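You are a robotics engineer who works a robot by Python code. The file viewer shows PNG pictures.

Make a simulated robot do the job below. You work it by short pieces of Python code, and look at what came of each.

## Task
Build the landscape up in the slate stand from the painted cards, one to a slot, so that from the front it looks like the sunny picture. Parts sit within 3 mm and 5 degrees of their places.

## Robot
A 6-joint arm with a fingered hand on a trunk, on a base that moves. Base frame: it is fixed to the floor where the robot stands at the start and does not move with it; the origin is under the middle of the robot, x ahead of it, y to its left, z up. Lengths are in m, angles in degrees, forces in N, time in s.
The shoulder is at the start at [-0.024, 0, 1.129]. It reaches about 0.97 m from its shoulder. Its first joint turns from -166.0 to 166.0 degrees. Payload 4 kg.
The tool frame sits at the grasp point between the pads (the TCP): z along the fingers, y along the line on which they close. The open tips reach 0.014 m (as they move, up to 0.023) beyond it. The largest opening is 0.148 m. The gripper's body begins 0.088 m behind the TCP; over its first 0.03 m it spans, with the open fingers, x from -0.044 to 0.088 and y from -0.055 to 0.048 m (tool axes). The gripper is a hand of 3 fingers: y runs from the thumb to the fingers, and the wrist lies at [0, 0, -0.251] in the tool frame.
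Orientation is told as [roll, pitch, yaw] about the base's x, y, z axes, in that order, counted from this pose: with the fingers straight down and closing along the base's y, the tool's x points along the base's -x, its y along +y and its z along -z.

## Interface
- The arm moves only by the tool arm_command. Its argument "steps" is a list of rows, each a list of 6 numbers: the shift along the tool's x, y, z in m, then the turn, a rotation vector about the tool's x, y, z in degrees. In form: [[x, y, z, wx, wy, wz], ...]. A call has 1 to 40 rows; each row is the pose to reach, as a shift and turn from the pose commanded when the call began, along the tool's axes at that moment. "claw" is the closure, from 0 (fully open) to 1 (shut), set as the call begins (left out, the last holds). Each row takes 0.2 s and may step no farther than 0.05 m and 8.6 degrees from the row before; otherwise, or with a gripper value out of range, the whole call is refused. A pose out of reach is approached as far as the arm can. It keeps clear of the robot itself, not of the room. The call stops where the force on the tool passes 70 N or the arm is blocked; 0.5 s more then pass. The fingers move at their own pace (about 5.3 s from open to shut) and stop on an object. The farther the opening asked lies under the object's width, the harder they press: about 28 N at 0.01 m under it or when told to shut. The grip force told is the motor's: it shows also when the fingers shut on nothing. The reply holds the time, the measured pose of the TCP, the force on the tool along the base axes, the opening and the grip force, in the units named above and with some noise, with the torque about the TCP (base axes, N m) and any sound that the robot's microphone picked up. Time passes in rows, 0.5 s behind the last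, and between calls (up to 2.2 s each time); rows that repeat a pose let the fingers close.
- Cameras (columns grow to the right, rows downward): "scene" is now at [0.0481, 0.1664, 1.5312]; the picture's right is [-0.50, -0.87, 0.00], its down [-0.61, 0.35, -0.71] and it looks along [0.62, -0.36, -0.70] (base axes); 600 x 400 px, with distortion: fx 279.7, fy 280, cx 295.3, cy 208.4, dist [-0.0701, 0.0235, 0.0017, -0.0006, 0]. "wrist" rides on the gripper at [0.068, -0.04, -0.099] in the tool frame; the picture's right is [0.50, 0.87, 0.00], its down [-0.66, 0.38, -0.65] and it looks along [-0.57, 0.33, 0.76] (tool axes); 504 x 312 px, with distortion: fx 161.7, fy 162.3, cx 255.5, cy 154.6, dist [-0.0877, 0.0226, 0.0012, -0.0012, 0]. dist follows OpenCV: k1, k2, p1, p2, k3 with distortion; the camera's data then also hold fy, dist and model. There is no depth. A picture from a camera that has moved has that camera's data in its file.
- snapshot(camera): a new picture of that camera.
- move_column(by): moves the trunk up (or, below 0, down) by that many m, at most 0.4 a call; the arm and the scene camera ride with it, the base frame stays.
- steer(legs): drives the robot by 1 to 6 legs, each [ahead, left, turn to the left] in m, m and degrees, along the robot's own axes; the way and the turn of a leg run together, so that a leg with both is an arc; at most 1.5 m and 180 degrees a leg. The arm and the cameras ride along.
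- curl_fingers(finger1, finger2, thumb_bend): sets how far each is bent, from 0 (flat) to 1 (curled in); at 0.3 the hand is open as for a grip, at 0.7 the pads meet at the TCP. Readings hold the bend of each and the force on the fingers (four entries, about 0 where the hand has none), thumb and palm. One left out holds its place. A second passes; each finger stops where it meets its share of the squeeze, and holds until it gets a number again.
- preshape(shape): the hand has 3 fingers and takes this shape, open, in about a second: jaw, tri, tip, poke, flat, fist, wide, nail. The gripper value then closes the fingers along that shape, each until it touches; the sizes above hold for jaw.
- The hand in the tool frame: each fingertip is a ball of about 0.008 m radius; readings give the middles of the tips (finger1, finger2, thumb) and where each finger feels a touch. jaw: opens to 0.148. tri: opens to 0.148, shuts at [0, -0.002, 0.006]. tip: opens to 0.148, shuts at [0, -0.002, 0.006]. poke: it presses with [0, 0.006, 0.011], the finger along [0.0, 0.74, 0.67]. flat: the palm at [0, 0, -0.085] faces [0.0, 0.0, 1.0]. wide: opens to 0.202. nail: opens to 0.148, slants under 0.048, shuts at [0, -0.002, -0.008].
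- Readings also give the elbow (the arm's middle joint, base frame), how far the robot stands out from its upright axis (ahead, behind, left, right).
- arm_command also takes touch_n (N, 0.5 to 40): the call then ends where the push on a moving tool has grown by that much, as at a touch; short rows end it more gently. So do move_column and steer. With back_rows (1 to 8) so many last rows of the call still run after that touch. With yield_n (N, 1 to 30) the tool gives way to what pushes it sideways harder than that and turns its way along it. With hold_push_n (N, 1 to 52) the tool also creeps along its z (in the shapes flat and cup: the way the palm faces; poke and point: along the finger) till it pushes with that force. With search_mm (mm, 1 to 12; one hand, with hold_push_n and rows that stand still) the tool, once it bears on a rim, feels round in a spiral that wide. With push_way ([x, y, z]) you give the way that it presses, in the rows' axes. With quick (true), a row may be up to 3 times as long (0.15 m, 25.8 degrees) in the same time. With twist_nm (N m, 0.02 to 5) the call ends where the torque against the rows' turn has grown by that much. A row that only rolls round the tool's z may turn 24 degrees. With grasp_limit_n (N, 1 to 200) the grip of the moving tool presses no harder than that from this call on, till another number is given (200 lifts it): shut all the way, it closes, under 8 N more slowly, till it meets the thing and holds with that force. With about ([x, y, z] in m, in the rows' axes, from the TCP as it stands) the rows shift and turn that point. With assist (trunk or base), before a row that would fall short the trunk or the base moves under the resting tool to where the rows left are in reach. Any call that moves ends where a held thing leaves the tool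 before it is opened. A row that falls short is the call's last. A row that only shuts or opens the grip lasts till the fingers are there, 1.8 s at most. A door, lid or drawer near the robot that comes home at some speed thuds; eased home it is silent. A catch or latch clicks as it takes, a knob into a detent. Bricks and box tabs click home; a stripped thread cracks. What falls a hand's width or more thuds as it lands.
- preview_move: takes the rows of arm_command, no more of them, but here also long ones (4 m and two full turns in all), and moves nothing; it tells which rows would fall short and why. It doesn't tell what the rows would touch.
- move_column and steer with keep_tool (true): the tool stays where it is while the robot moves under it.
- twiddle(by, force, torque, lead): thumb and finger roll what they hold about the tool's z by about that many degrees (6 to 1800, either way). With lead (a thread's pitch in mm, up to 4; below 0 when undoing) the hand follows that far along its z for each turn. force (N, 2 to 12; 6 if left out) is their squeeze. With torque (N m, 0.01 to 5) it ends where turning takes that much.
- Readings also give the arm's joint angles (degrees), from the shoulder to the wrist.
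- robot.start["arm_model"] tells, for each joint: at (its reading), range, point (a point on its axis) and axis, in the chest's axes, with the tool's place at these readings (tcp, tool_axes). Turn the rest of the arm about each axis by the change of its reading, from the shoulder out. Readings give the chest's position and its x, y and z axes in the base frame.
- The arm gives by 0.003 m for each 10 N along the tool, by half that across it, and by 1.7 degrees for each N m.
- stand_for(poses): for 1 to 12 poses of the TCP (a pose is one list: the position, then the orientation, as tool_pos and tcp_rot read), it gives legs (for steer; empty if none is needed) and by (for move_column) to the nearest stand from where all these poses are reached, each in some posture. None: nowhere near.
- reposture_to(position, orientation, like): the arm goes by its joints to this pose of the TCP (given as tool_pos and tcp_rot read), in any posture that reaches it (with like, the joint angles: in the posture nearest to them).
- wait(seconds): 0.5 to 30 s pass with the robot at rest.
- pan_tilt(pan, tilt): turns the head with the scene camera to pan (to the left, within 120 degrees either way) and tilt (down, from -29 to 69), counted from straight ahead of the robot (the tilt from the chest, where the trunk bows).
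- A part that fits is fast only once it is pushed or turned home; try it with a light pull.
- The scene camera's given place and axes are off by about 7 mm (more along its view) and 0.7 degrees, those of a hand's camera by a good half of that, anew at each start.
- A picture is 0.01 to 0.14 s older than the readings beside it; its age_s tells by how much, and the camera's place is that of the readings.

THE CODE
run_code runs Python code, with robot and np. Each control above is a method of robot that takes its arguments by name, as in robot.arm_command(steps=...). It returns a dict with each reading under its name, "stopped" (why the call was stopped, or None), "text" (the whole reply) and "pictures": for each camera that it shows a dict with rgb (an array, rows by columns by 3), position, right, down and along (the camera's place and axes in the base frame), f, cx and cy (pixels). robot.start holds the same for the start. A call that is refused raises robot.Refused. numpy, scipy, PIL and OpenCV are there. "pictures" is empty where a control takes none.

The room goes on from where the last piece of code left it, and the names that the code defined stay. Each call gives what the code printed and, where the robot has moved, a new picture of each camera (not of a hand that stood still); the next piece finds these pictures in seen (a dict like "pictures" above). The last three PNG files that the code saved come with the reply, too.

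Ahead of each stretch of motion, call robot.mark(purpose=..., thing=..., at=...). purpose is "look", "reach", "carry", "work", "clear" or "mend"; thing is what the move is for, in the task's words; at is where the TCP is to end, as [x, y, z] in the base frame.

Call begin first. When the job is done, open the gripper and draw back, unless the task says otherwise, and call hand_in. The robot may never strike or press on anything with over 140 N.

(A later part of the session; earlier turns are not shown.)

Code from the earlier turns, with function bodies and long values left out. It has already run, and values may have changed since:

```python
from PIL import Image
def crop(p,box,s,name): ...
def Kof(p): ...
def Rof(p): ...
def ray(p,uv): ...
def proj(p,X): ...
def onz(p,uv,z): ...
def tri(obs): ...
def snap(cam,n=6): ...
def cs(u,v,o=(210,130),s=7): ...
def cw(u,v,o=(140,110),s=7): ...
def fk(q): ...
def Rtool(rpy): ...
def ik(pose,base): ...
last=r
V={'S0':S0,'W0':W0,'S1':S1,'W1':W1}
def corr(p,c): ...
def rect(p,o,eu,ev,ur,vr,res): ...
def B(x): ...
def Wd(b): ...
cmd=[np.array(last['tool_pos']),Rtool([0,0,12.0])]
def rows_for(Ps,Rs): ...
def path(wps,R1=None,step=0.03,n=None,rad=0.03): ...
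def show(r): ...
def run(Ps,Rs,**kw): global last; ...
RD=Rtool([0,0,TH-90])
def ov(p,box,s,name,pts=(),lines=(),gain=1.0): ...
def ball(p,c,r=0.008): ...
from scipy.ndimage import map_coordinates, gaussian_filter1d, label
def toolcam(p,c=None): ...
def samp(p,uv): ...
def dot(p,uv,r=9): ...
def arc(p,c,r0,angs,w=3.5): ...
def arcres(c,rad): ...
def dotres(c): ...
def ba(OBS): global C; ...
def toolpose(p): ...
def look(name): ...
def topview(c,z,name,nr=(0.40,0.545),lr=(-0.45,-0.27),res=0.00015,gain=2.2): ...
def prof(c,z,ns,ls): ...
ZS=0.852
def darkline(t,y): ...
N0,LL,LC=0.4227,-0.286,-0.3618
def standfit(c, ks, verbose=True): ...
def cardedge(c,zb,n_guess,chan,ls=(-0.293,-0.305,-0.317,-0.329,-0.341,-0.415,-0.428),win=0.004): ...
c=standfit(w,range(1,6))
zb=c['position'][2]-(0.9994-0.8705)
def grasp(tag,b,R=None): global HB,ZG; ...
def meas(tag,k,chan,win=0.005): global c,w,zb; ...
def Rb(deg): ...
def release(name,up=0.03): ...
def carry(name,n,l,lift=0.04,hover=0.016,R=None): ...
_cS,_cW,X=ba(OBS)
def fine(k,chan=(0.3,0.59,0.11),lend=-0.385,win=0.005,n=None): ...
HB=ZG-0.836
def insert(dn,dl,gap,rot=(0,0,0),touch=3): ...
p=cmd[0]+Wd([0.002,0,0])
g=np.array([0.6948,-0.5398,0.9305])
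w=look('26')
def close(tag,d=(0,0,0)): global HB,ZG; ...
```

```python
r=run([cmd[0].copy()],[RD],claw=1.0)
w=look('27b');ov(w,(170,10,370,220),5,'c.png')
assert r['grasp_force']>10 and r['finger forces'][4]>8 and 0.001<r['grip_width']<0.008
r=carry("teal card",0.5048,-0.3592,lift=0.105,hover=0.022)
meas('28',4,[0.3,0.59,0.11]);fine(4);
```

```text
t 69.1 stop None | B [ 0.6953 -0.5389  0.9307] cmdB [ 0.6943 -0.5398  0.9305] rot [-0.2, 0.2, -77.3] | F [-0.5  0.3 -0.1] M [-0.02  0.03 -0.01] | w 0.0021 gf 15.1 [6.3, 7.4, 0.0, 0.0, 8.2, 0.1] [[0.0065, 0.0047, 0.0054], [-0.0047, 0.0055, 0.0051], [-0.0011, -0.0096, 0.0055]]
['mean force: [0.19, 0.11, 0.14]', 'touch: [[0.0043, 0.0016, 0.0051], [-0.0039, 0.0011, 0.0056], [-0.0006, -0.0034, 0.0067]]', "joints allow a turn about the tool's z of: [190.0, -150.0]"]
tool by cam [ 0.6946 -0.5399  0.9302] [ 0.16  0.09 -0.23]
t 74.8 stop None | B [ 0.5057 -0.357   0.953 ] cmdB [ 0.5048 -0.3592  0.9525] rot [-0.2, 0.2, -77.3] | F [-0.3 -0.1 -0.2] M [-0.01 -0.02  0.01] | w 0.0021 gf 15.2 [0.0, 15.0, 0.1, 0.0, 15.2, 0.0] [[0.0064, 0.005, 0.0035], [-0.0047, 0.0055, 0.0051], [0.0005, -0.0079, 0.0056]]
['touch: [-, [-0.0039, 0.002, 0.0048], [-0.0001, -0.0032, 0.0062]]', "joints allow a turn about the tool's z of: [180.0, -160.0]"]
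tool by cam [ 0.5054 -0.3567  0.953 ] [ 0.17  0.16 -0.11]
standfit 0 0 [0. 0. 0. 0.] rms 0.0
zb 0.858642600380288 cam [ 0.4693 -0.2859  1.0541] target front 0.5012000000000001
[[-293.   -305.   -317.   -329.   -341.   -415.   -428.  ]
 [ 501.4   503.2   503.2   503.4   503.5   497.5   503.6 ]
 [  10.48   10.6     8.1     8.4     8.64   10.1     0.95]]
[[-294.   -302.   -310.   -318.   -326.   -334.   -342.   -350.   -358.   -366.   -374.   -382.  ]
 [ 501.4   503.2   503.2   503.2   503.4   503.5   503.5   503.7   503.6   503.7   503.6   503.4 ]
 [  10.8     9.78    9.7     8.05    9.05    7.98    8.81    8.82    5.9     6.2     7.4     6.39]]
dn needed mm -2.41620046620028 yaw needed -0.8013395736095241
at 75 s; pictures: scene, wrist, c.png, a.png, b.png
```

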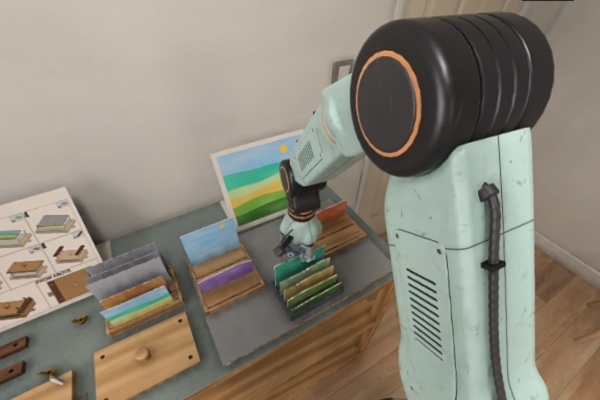

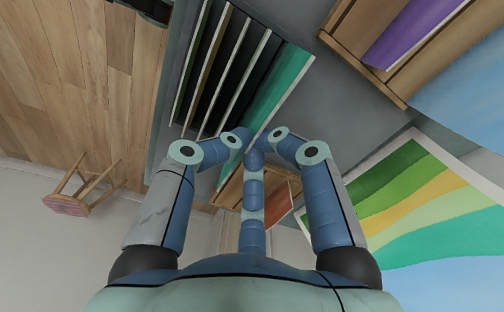

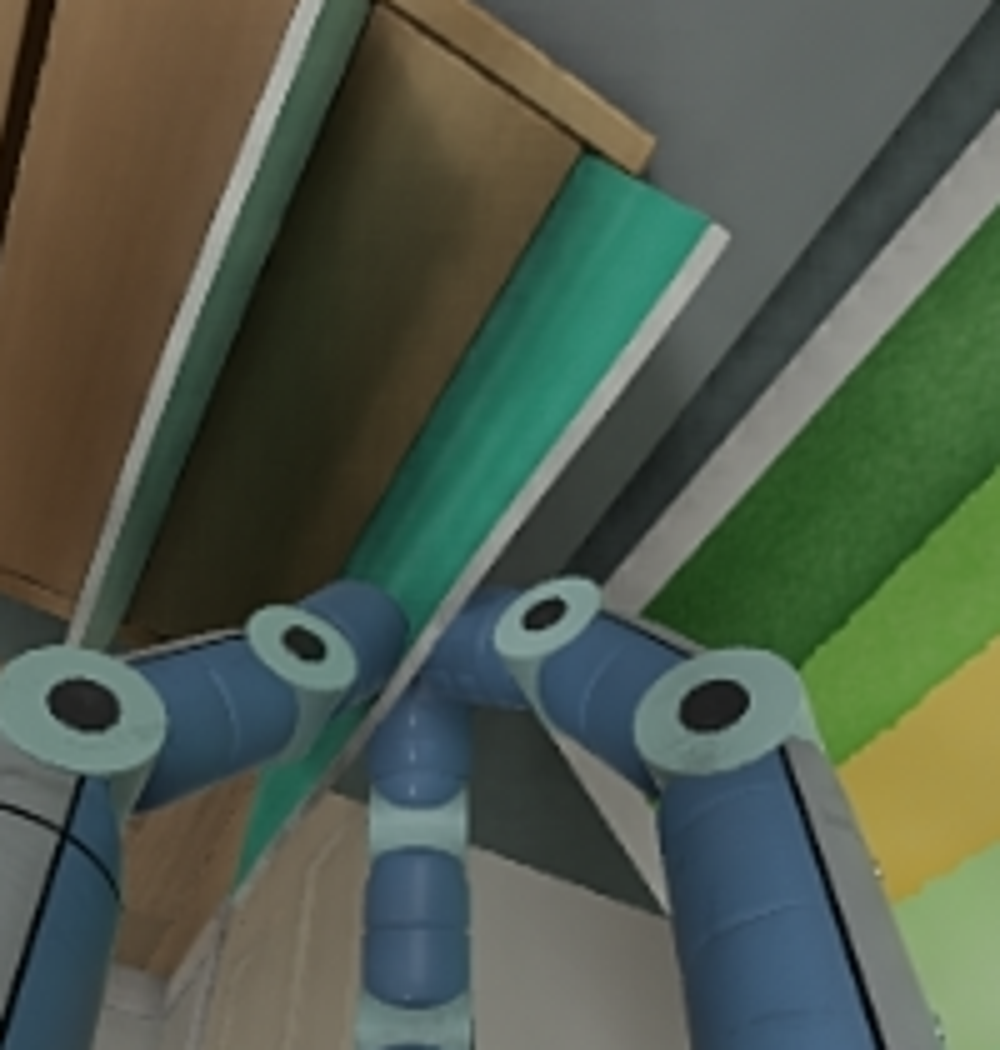

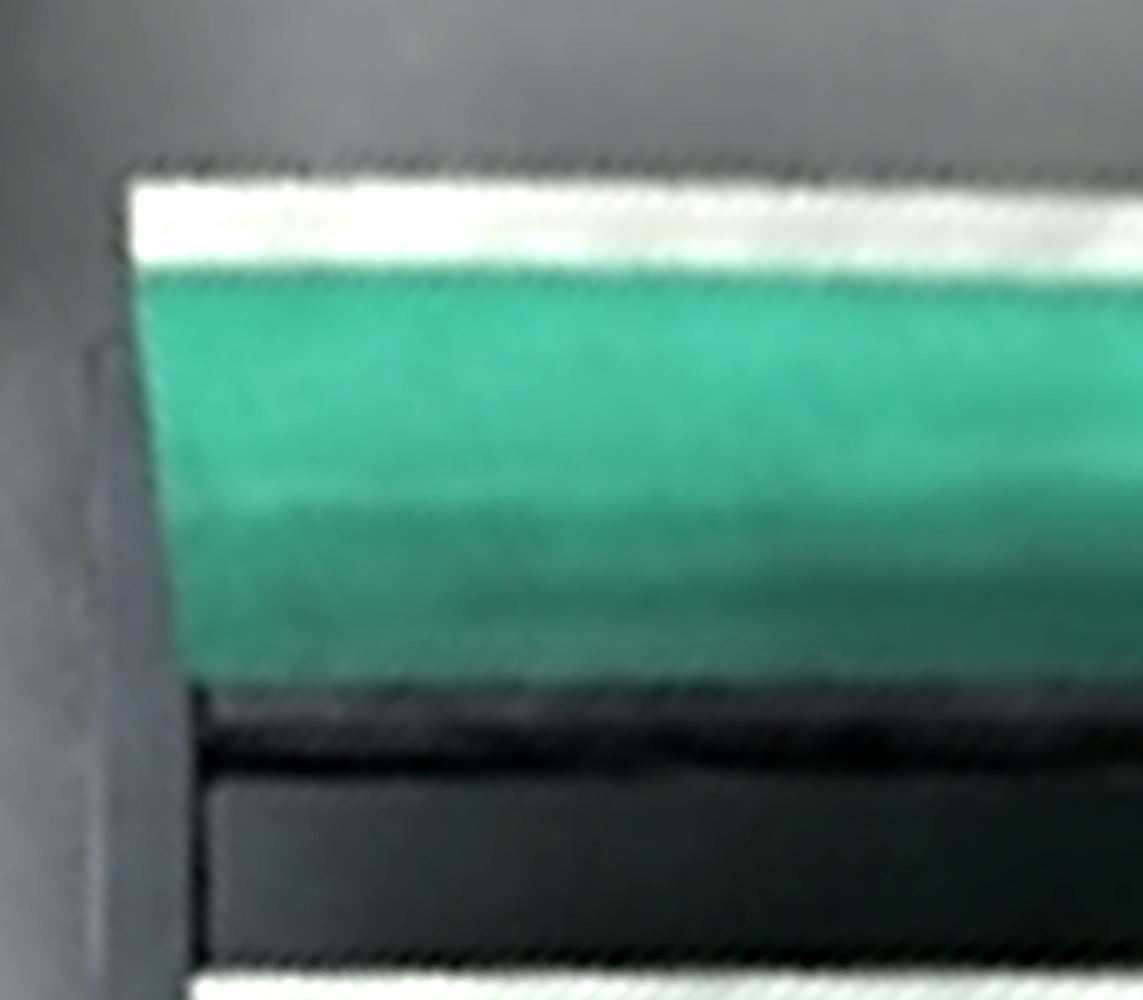

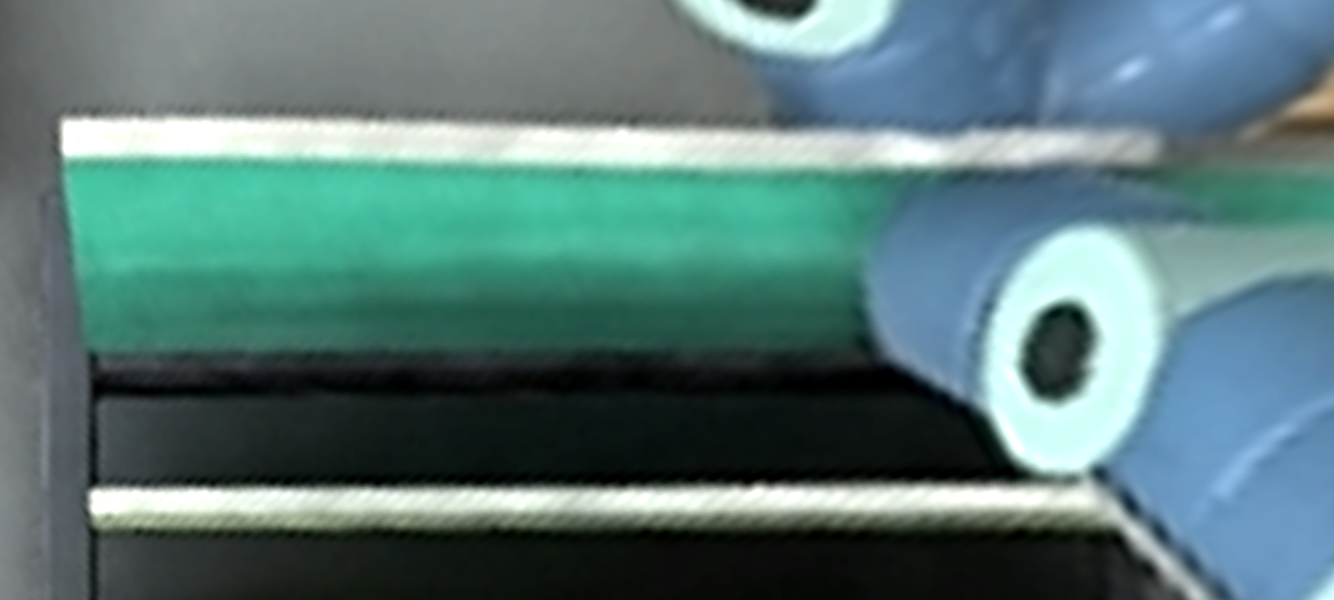

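```python
def groovefit(c,k):
    c=dict(c)
    for it in range(2):
        G=[]
        for n0 in [N0+0.02*j+d for j in range(max(k-3,0),k) for d in (0.008,0.012)]:
            ls=np.arange(LL-.004,LL+.0045,.0001);I=prof(c,ZS,np.linspace(n0-.002,n0+.002,16),ls).mean(0)[:,1];g=gaussian_filter1d(I,3,order=1)
            if I.max()<90: G.append((n0,ls[g.argmax()]))
        G=np.array(G);E=[]
        for l0 in np.arange(-0.293,-0.36,-0.008):
            ns=N0+0.02*k-0.002+np.arange(-.003,.003,.0001);I=prof(c,ZS,ns,np.linspace(l0-.004,l0+.004,24)).mean(1)@[.3,.59,.11];g=gaussian_filter1d(I,4,order=1);E.append((l0,ns[g.argmin()],-g.min()*10))
        E=np.array(E);dn=N0+0.02*k-0.00205-np.average(E[:,1],weights=E[:,2]**2);dl=LL+0.0007-np.median(G[:,1])
        if it==0: print('groove',(G[:,1]*1e3).round(1),'front edge',(E[:,1]*1e3).round(1),E[:,2].round(0),'shift',dn,dl)
        c['position']=c['position']+Wd([dn,dl,0])
    return c
def meas2(tag,k,chan,n=None,new=True):
    global w,c,zb
    if new: w=look(tag)
    c=groovefit(w,k);zb=0.5*(c['position'][2]-0.1007+last['tool_pos'][2])-HB;print('zb',zb,'cam',B(c['position']))
    topview(c,ZS,'a.png',nr=(0.395+.02*k,0.465+.02*k),lr=(-0.35,-0.27),res=0.00007,gain=2.2);topview(c,ZS,'b.png',nr=(0.38+.02*k,0.47+.02*k),lr=(-0.47,-0.27),gain=2.2)
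    return fine(k,chan,n=n)
dn,dy=meas2('28',4,(-1,0.7,0.3),n=0.506,new=False)
assert -0.006<dn<-0.0035 and abs(dy)<0.8
th=1.5
r=run(*path([cmd[0]+Wd([dn+np.radians(th)*HB,-0.0019,-0.002])],Rb([0,th,dy*0.5])@cmd[1],n=3))
dn,dy=meas2('29',4,(0.3,0.59,0.11))
```

```text
groove [-283.5 -283.4 -283.2 -283.3 -283.2 -283.2] front edge [500.4 500.5 500.6 501.  500.9 500.7 500.8 501.4 501. ] [20. 15. 11.  8.  9.  7.  5.  6.  5.] shift 5.458053599327606e-05 -0.0020499999999992746
zb 0.8584316080467519 cam [ 0.4694 -0.288   1.0541]
[[-294.   -302.   -310.   -318.   -326.   -334.   -342.   -350.   -358.   -366.   -374.   -382.  ]
 [ 506.2   506.2   506.3   506.2   506.3   506.2   506.4   506.5   506.4   506.4   506.4   506.7 ]
 [   9.49    8.87    8.01    7.71    7.02    6.72    6.26    5.89    5.96    6.18    5.57    5.59]]
dn needed mm -5.25194055944047 yaw needed -0.24541024441809786
t 75.7 stop None | B [ 0.5038 -0.3584  0.9516] cmdB [ 0.502  -0.3611  0.9505] rot [-1.5, -0.2, -77.3] | F [ 0.5 -0.1 -0.5] M [0.02 0.04 0.  ] | w 0.0021 gf 14.6 [0.0, 15.0, 0.1, 0.0, 15.1, 0.0] [[0.0064, 0.005, 0.0035], [-0.0047, 0.0055, 0.0051], [0.0005, -0.0079, 0.0056]]
['touch: [-, [-0.0035, 0.002, 0.0051], [-0.0004, -0.0025, 0.0062]]', "joints allow a turn about the tool's z of: [180.0, -160.0]"]
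tool by cam [ 0.5023 -0.3593  0.951 ] [-0.11  1.46 -0.1 ]
groove [-284.  -283.9 -283.9 -283.9 -283.8 -283.8] front edge [499.6 499.6 499.7 499.8 499.6 499.8 497.7 500.3 500. ] [16. 11.  8.  6.  5.  3. -0.  3.  1.] shift 0.001009539629796441 -0.0013999999999993462
zb 0.8569409880003677 cam [ 0.4695 -0.2895  1.0525]
[[-294.   -302.   -310.   -318.   -326.   -334.   -342.   -350.   -358.   -366.   -374.   -382.  ]
 [ 501.7   501.8   501.8   501.8   501.9   501.9   502.1   502.1   502.1   502.1   502.2   502.1 ]
 [  24.01   23.59   21.66   19.88   18.11   16.19   12.77   12.94   12.8    12.2    10.43   13.  ]]
dn needed mm -0.8956526806524607 yaw needed -0.3105190847735738
at 76 s; pictures: scene, wrist, a.png, b.png
```

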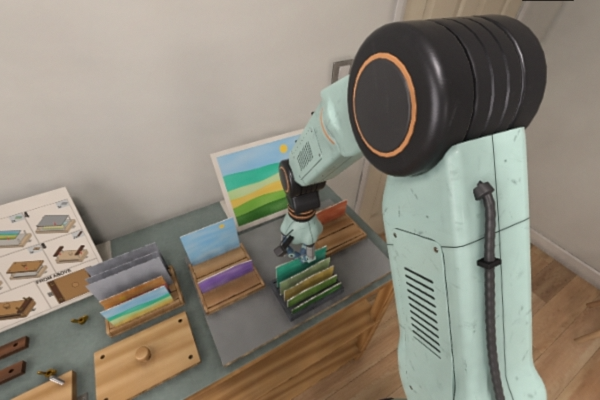

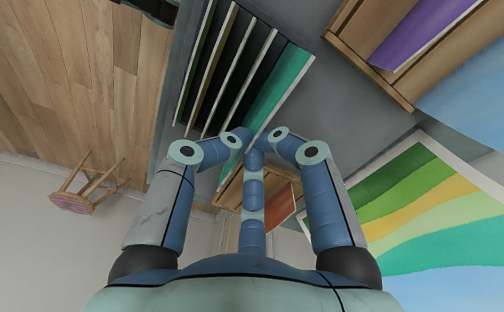

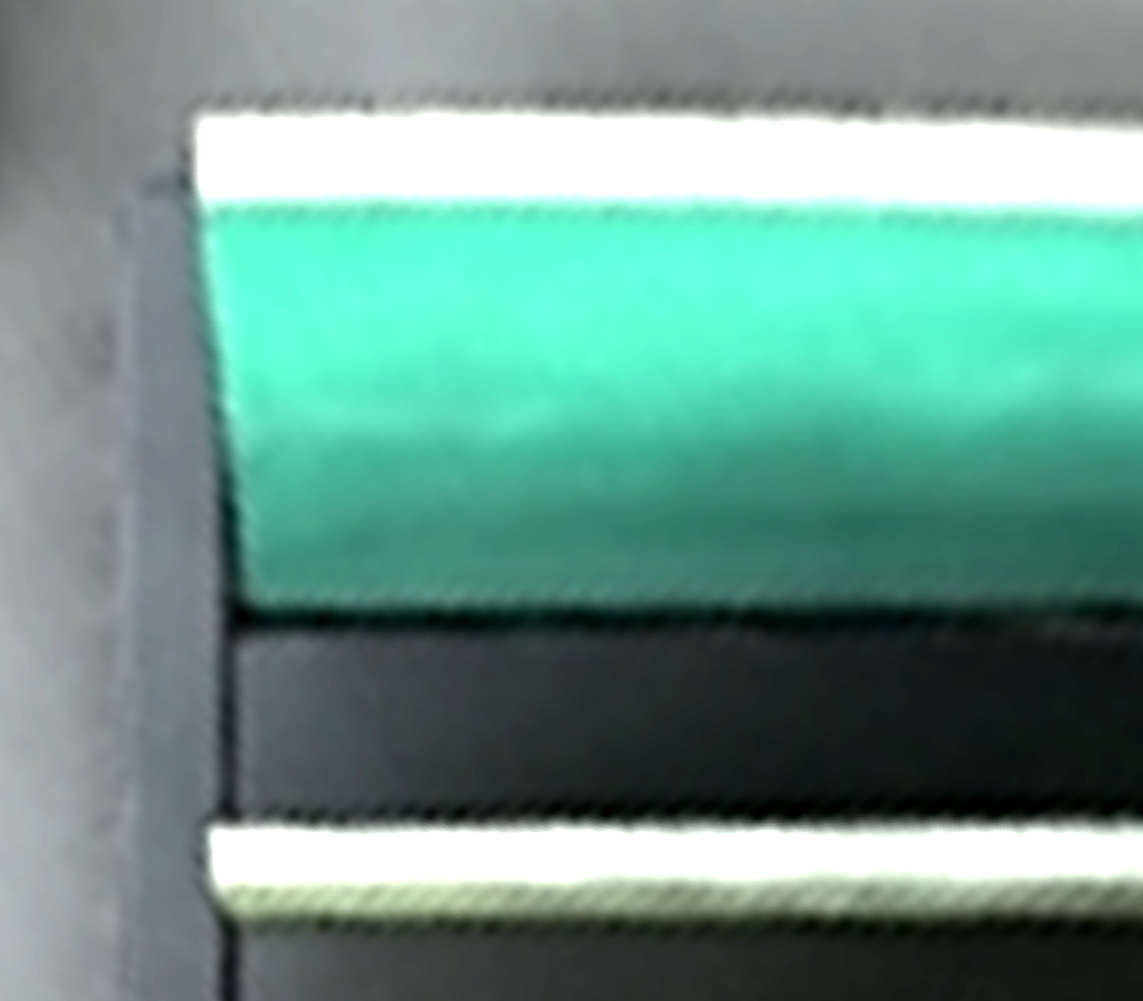

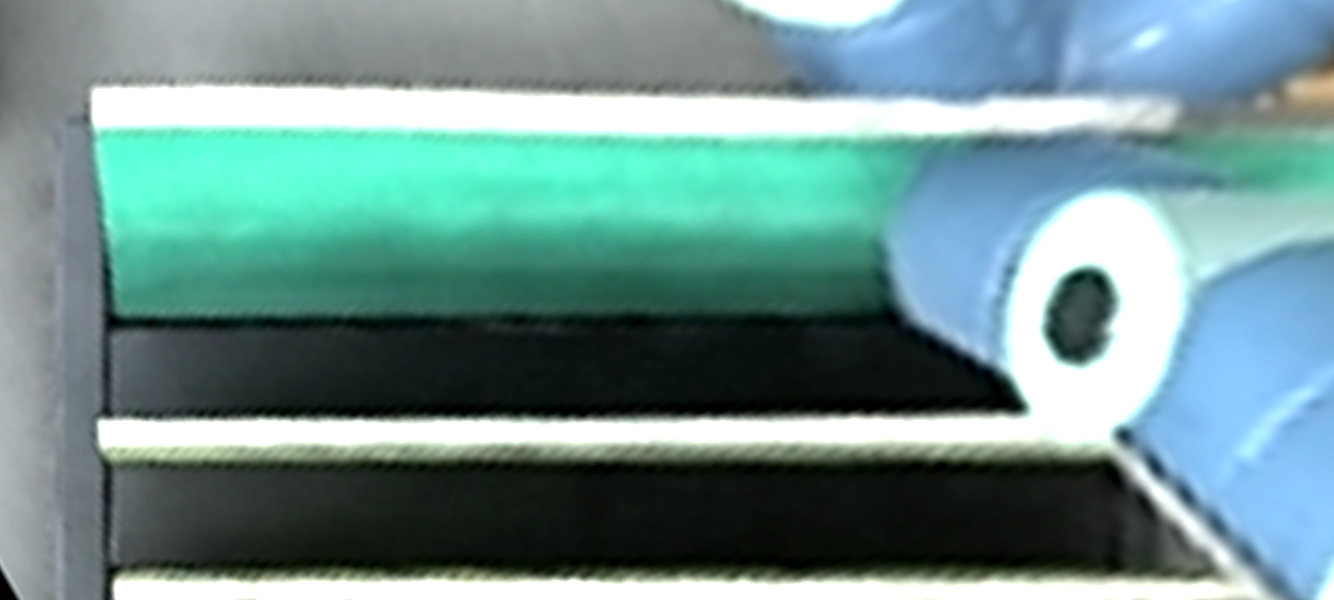

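```python
r=insert(-0.0005,0.0001,zb-ZS,(0,0,-0.1))
meas2('30',4,(0.3,0.59,0.11));ov(w,(170,10,370,220),5,'c.png',gain=1.5);print('expected seat z',ZG+0.004)
```

```text
t 78.2 stop stopped in row 10: the force on the tool changed by as much as was asked; the commanded pose now lies on the row's line, as far along as the tool got | B [ 0.5026 -0.3589  0.9428] cmdB [ 0.5026 -0.3589  0.9428] rot [-1.5, -0.2, -77.3] | F [0.2 0.2 0.5] M [ 0.02 -0.04  0.03] | w 0.0022 gf 14.8 [0.0, 0.1, 0.1, 0.1, 15.3, 0.0] [[0.0064, 0.005, 0.0035], [-0.0047, 0.0055, 0.0051], [0.0005, -0.0079, 0.0056]]
['touch: [-, -, [0.0, -0.0027, 0.0059]]', "joints allow a turn about the tool's z of: [180.0, -160.0]", "stopped in row 10: the force on the tool changed by as much as was asked; the commanded pose now lies on the row's line, as far along as the tool got"]
tool by cam [ 0.5014 -0.3599  0.9429] [-0.09  1.51 -0.14]
groove [-284.6 -284.6 -284.5 -284.6 -284.5 -284.4] front edge [498.7 498.4 502.9 503.  503.1 502.9 498.2 498.2 498. ] [2. 2. 2. 2. 1. 1. 1. 1. 0.] shift -4.593113102835389e-05 -0.0007499999999994178
zb 0.8485400226900702 cam [ 0.4677 -0.2895  1.0445]
[[-294.   -302.   -310.   -318.   -326.   -334.   -342.   -350.   -358.   -366.   -374.   -382.  ]
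 [ 500.3   500.2   500.3   500.3   500.2   500.3   500.3   500.3   500.3   500.3   500.4   500.5 ]
 [  13.14   15.83   16.81   15.81   14.67   14.25   11.84   11.29    9.74   11.43   10.82    9.33]]
dn needed mm 0.8469376456878308 yaw needed -0.1076800052037831
expected seat z 0.934779384286784
at 78 s; pictures: scene, wrist, a.png, b.png, c.png
```

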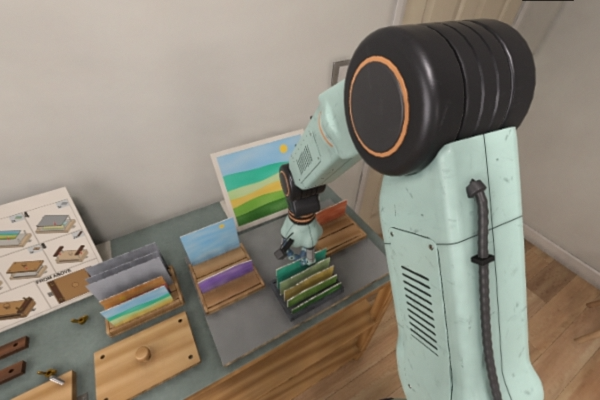

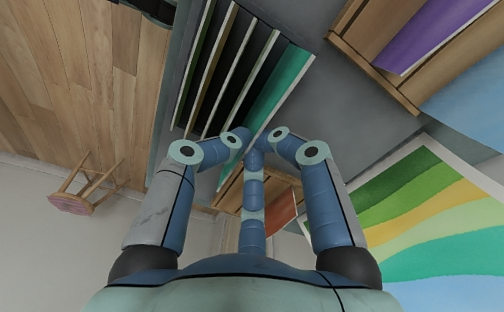

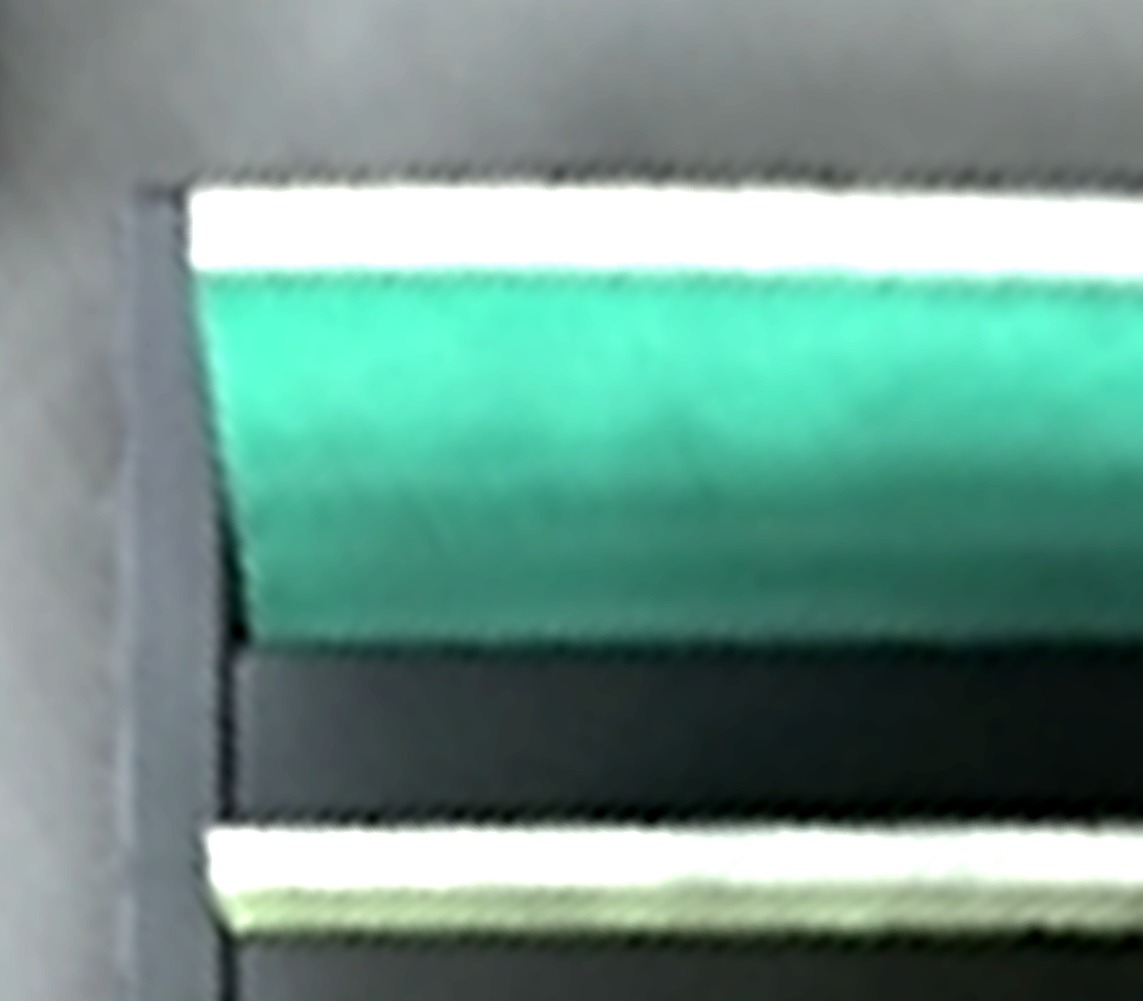

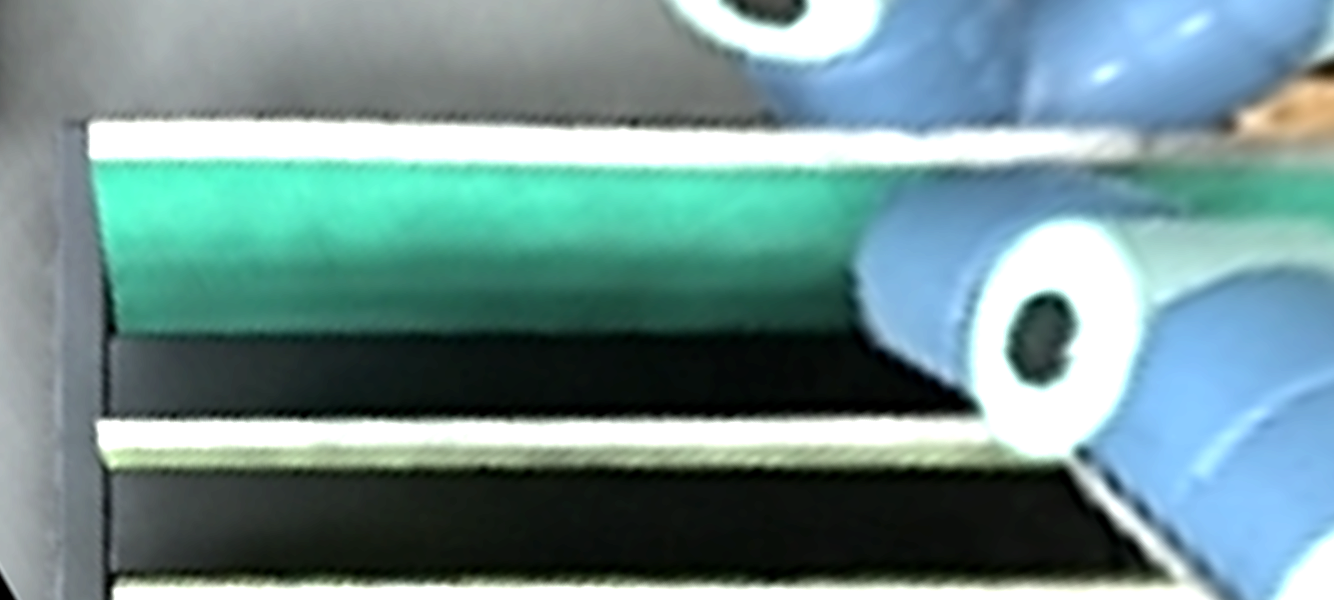

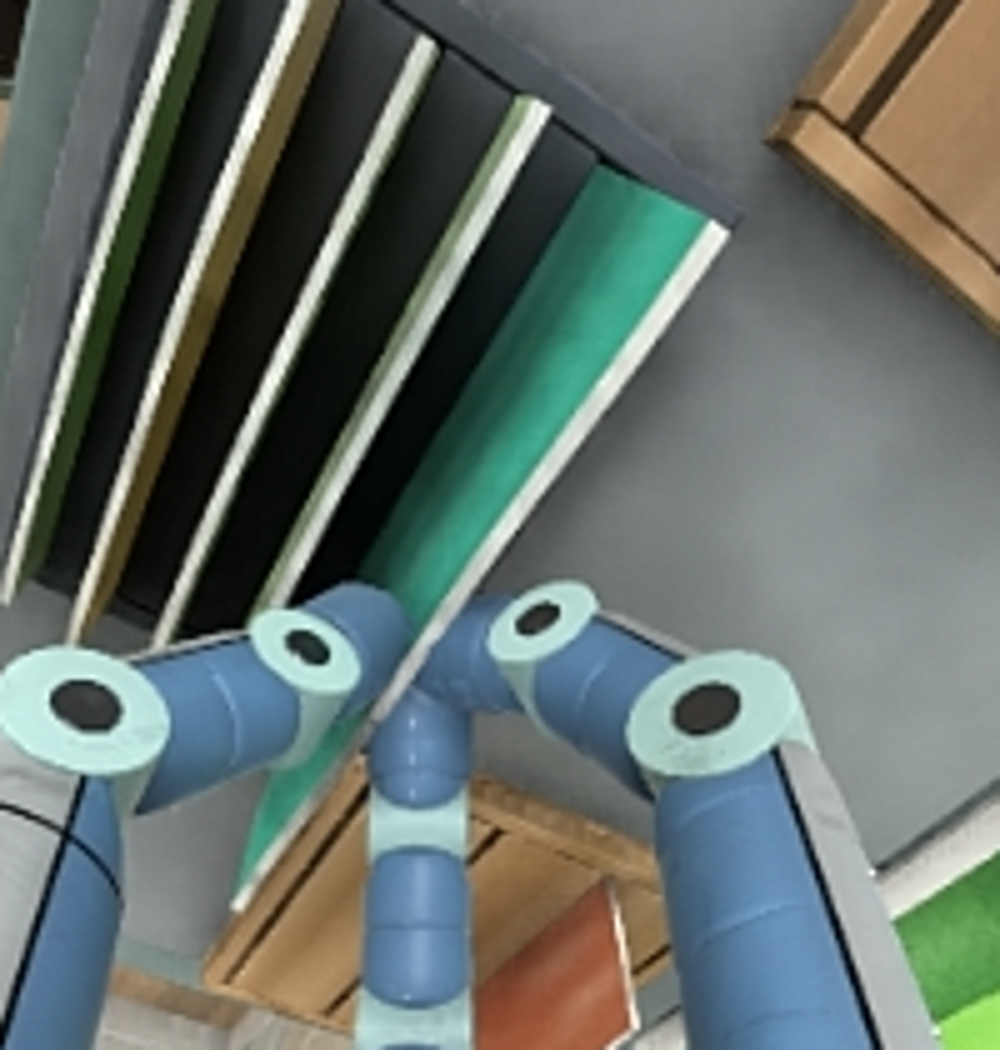

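```python
ims=[np.vstack([np.array(Image.fromarray(V[t]['rgb']).crop(b).resize((400,400),Image.BICUBIC)) for b in [(280,30,320,70),(200,165,240,205)]]) for t in ['W27b','W29','W30']]
Image.fromarray(np.clip(np.hstack(ims)*1.5,0,255).astype(np.uint8)).save('a.png')
ims=[np.array(Image.fromarray(V[t]['rgb']).crop((265,235,355,325)).resize((720,720),Image.BICUBIC)) for t in ['S29','S30']]
Image.fromarray(np.clip(np.hstack(ims)*1.4,0,255).astype(np.uint8)).save('b.png')
print(last['text'])
```

```text
time: 78.2
tool_pos: [0.5696, -0.2386, 0.9428]
tcp_rot: [-1.5, -0.2, -77.3]
force: [0.2, 0.2, 0.5]
moment: [0.03, -0.03, 0.03]
grip_width: 0.0022
grasp_force: 14.8
shape: jaw
bend: [0.71, 0.71, 0.7]
finger forces: [0.0, 0.1, 0.1, 0.1, 15.3, 0.0]
fingertips: [[0.0064, 0.005, 0.0035], [-0.0047, 0.0055, 0.0051], [0.0005, -0.0079, 0.0056]]
touch: [-, -, [0.0, -0.0027, 0.0059]]
joint angles: [6.7, 19.3, 0.0, 116.3, 0.8, 38.5, -8.0]
elbow: [0.3401, -0.254, 1.4454]
joints allow a turn about the tool's z of: [180.0, -160.0]
trunk travel left (down, up): [-0.278, 0.039]
robot x, y, heading: [0.1605, -0.2735, 11.8]
stands out: [0.466, 0.276, 0.361, 0.26]
chest position: [0.1086, -0.2839, 1.133]
chest axes: [[0.9702, 0.2049, -0.1292], [-0.2066, 0.9784, -0.0001], [0.1264, 0.0268, 0.9916]]
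head pan, tilt: [-29.8, 44.4]
stopped in row 10: the force on the tool changed by as much as was asked; the commanded pose now lies on the row's line, as far along as the tool got
at 78 s; pictures: a.png, b.png
```

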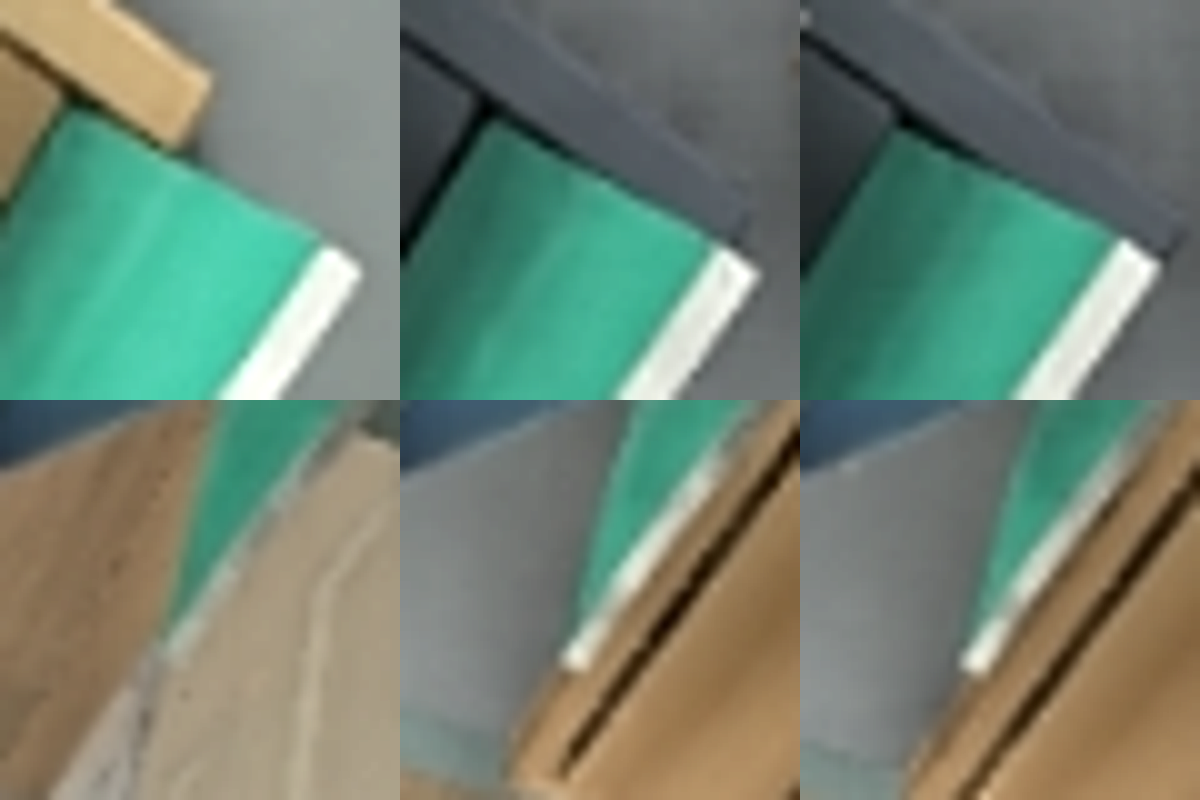

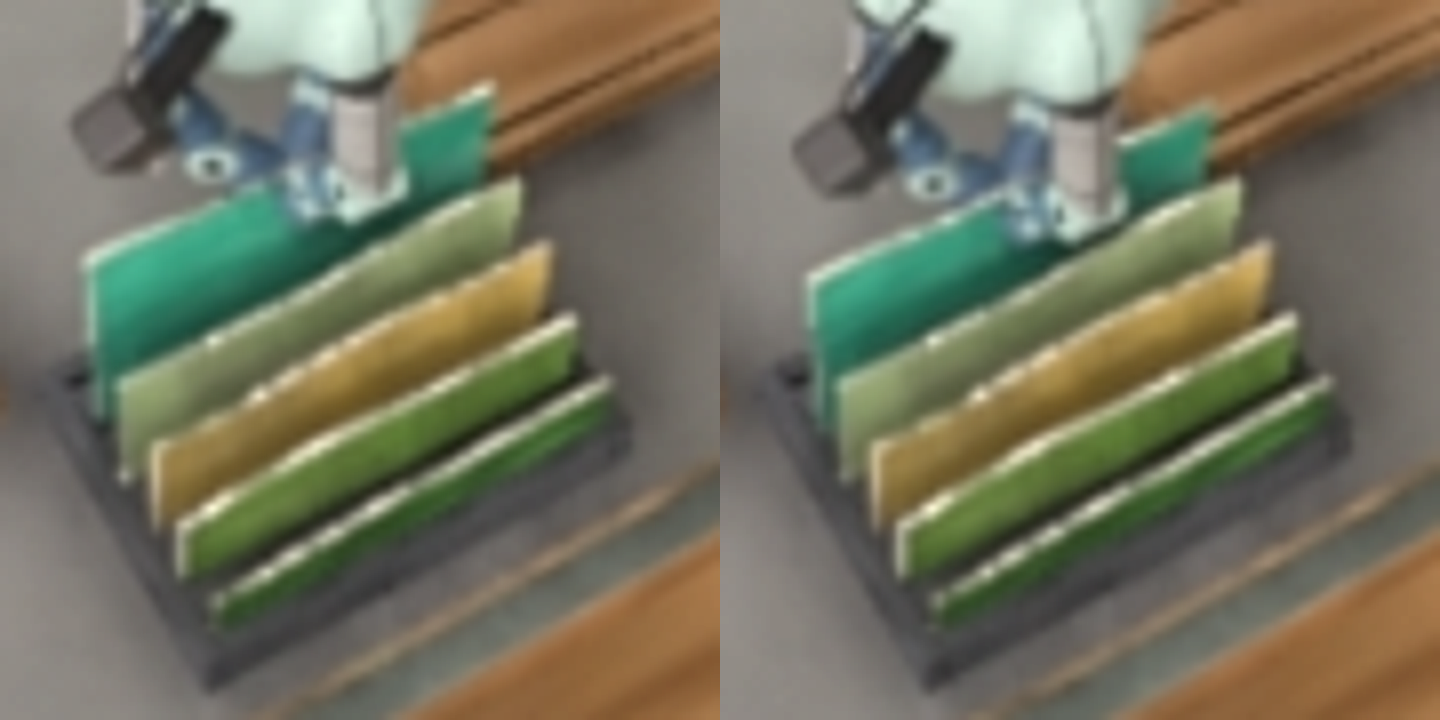

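```python
p0=cmd[0]+Wd([0.0002,0.0011,0])
ds=np.r_[0,0.0005,0.0015,0.0025,np.arange(0.004,0.0116,0.0015)]
r=run([p0+[0,0,-d] for d in ds],[cmd[1]]*len(ds),touch_n=4)
meas2('31',4,(0.3,0.59,0.11));ov(w,(170,10,370,220),5,'c.png',gain=1.5);print('expected seat z',ZG+0.004)
```

```text
t 80.7 stop stopped in row 10: the force on the tool changed by as much as was asked; the commanded pose now lies on the row's line, as far along as the tool got | B [ 0.5023 -0.3594  0.9354] cmdB [ 0.5023 -0.3594  0.9354] rot [-1.5, -0.2, -77.3] | F [-0.1 -0.1  1.7] M [-0.01  0.03 -0.02] | w 0.0022 gf 14.4 [0.1, 0.0, 0.1, 0.1, 15.8, 0.0] [[0.0064, 0.005, 0.0035], [-0.0047, 0.0055, 0.0051], [0.0005, -0.0079, 0.0056]]
['touch: [-, -, [0.0002, -0.0036, 0.0057]]', "joints allow a turn about the tool's z of: [180.0, -160.0]", "stopped in row 10: the force on the tool changed by as much as was asked; the commanded pose now lies on the row's line, as far along as the tool got"]
tool by cam [ 0.5025 -0.3584  0.9337] [-0.09  1.51 -0.04]
groove [-283.5 -283.4 -283.4 -283.4 -283.3 -283.2] front edge [498.9 498.7 502.6 502.7 502.9 502.8 498.5 498.5 498.5] [2. 2. 3. 2. 2. 1. 1. 1. 1.] shift -0.0006809199161590396 -0.0018999999999992911
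zb 0.8402400605029616 cam [ 0.4674 -0.2892  1.0353]
[[-294.   -302.   -310.   -318.   -326.   -334.   -342.   -350.   -358.   -366.   -374.   -382.  ]
 [ 499.4   499.3   499.3   499.3   499.4   499.4   499.5   499.5   499.5   499.6   499.8   499.7 ]
 [  14.81   17.38   17.92   17.26   15.87   14.86   11.98   11.37   10.81   11.24    9.26   10.28]]
dn needed mm 1.6074562937064911 yaw needed -0.2829730369307826
expected seat z 0.934779384286784
at 81 s; pictures: scene, wrist, a.png, b.png, c.png
```

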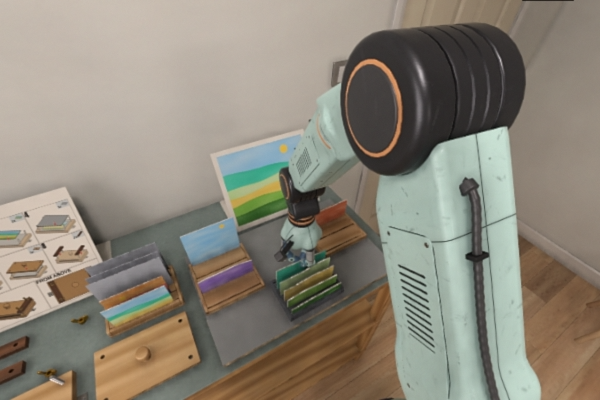

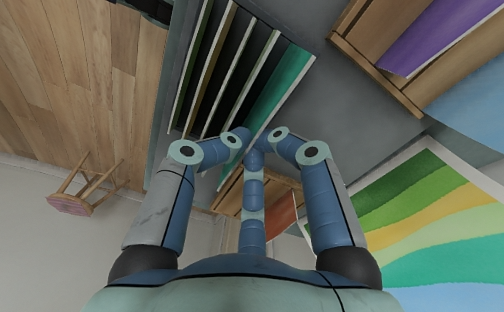

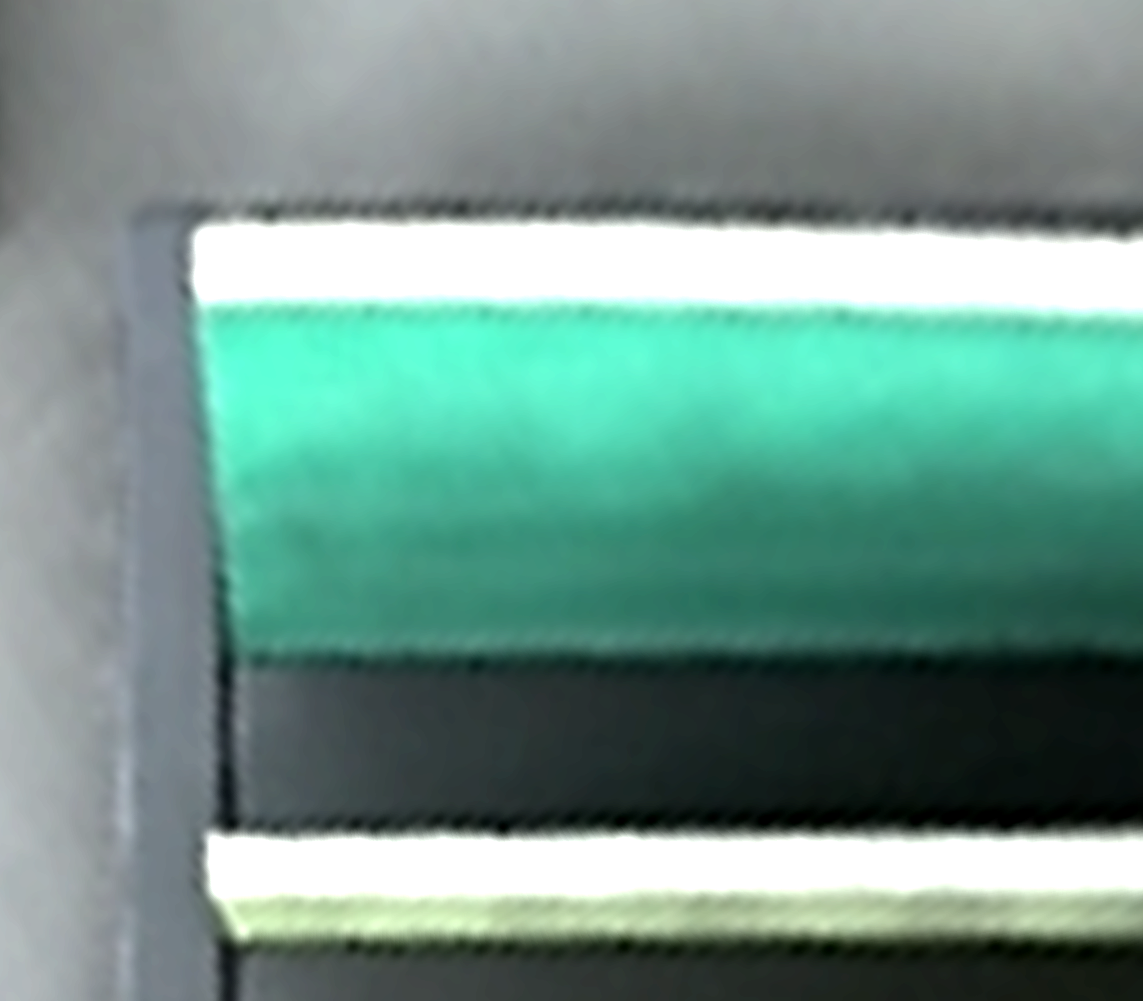

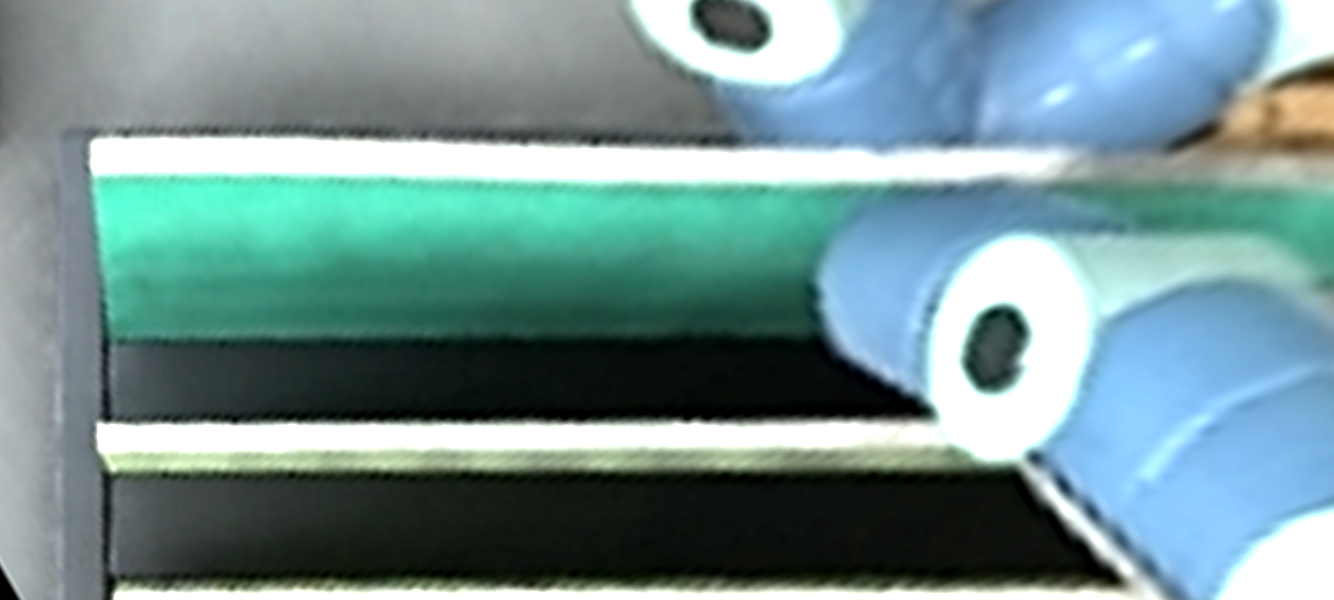

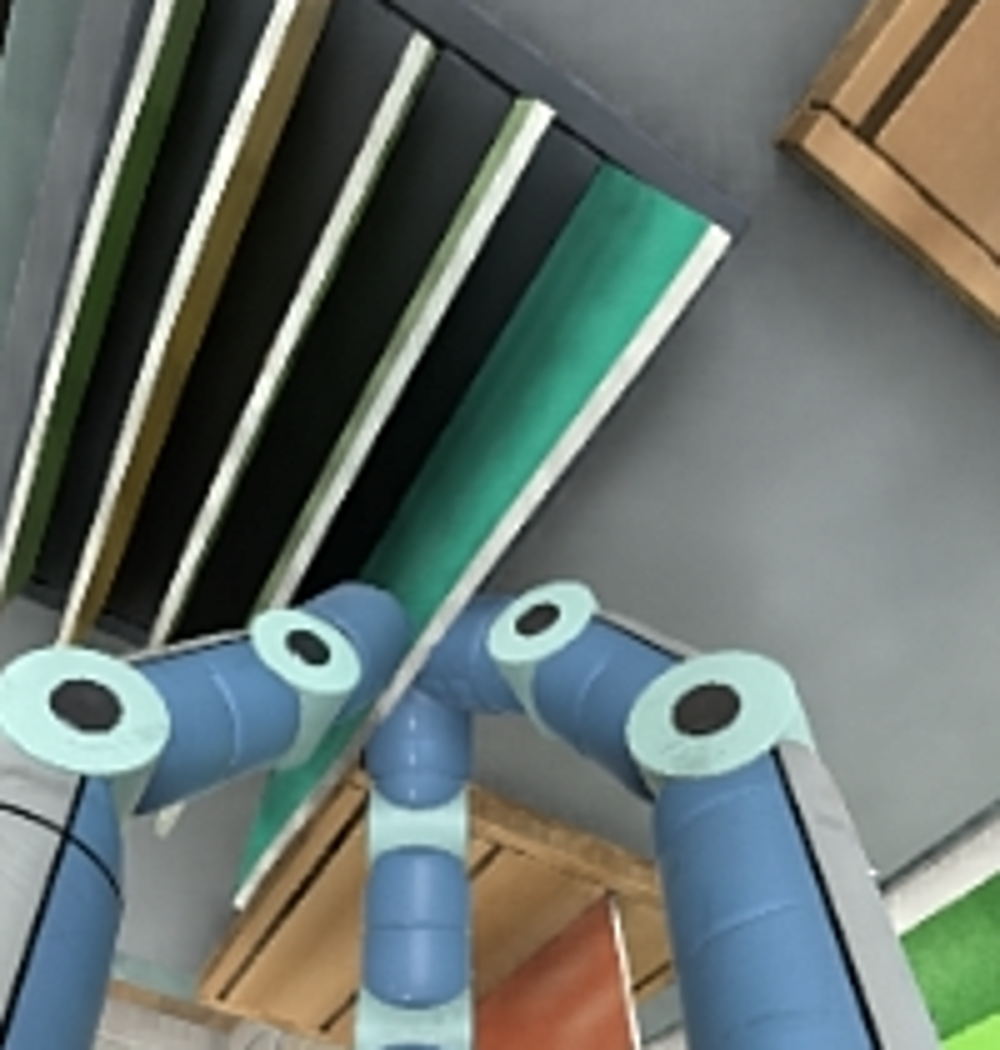

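```python
release("teal card")
assert last['grasp_force']<2 and last['grip_width']>0.009
cmd[1]=Rb([-0.05,1.5,-0.1])@RD
g=np.array([0.698,-0.1795,0.962])
robot.mark(purpose="reach",thing="sky card",at=[float(v) for v in Wd(g)])
r=run(*path([cmd[0]+[0,0,0.052],Wd(g+[0,0,0.055]),Wd(g)],RD,step=0.028,rad=0.022),claw=0.73)
w=look('32')
ov(w,(170,10,400,240),5,'a.png',pts=[X[k] for k in X if k[:2] in('sk','pu')])
crop(V['S32'],(170,170,350,330),6,'c.png')
```

```text
t 82.0 stop None | B [ 0.5023 -0.3594  0.9351] cmdB [ 0.5023 -0.3594  0.9354] rot [-1.5, -0.2, -77.3] | F [ 0.7  0.  -0.1] M [ 0.01 -0.01 -0.03] | w 0.0168 gf 0.1 [0.1, 0.1, 0.1, 0.0, 0.1, 0.1] [[0.0134, 0.0083, 0.0061], [-0.013, 0.0074, 0.0048], [-0.0003, -0.0166, 0.0063]]
['mean force: [0.0, 0.14, 0.62]', "joints allow a turn about the tool's z of: [180.0, -160.0]"]
t 85.9 stop None | B [ 0.7001 -0.1799  0.9598] cmdB [ 0.698  -0.1795  0.962 ] rot [0.0, 0.0, -77.4] | F [ 0.5  0.1 -0.3] M [ 0.   -0.03 -0.01] | w 0.0404 gf 0.0 [0.1, 0.0, 0.0, 0.0, 0.1, 0.1] [[0.024, 0.0137, 0.0059], [-0.0242, 0.0139, 0.0053], [0.0001, -0.0279, 0.0059]]
["joints allow a turn about the tool's z of: [160.0, -180.0]"]
tool by cam [ 0.6997 -0.1799  0.9608] [-0.13 -0.01 -0.08]
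at 86 s; pictures: scene, wrist, a.png, c.png
```

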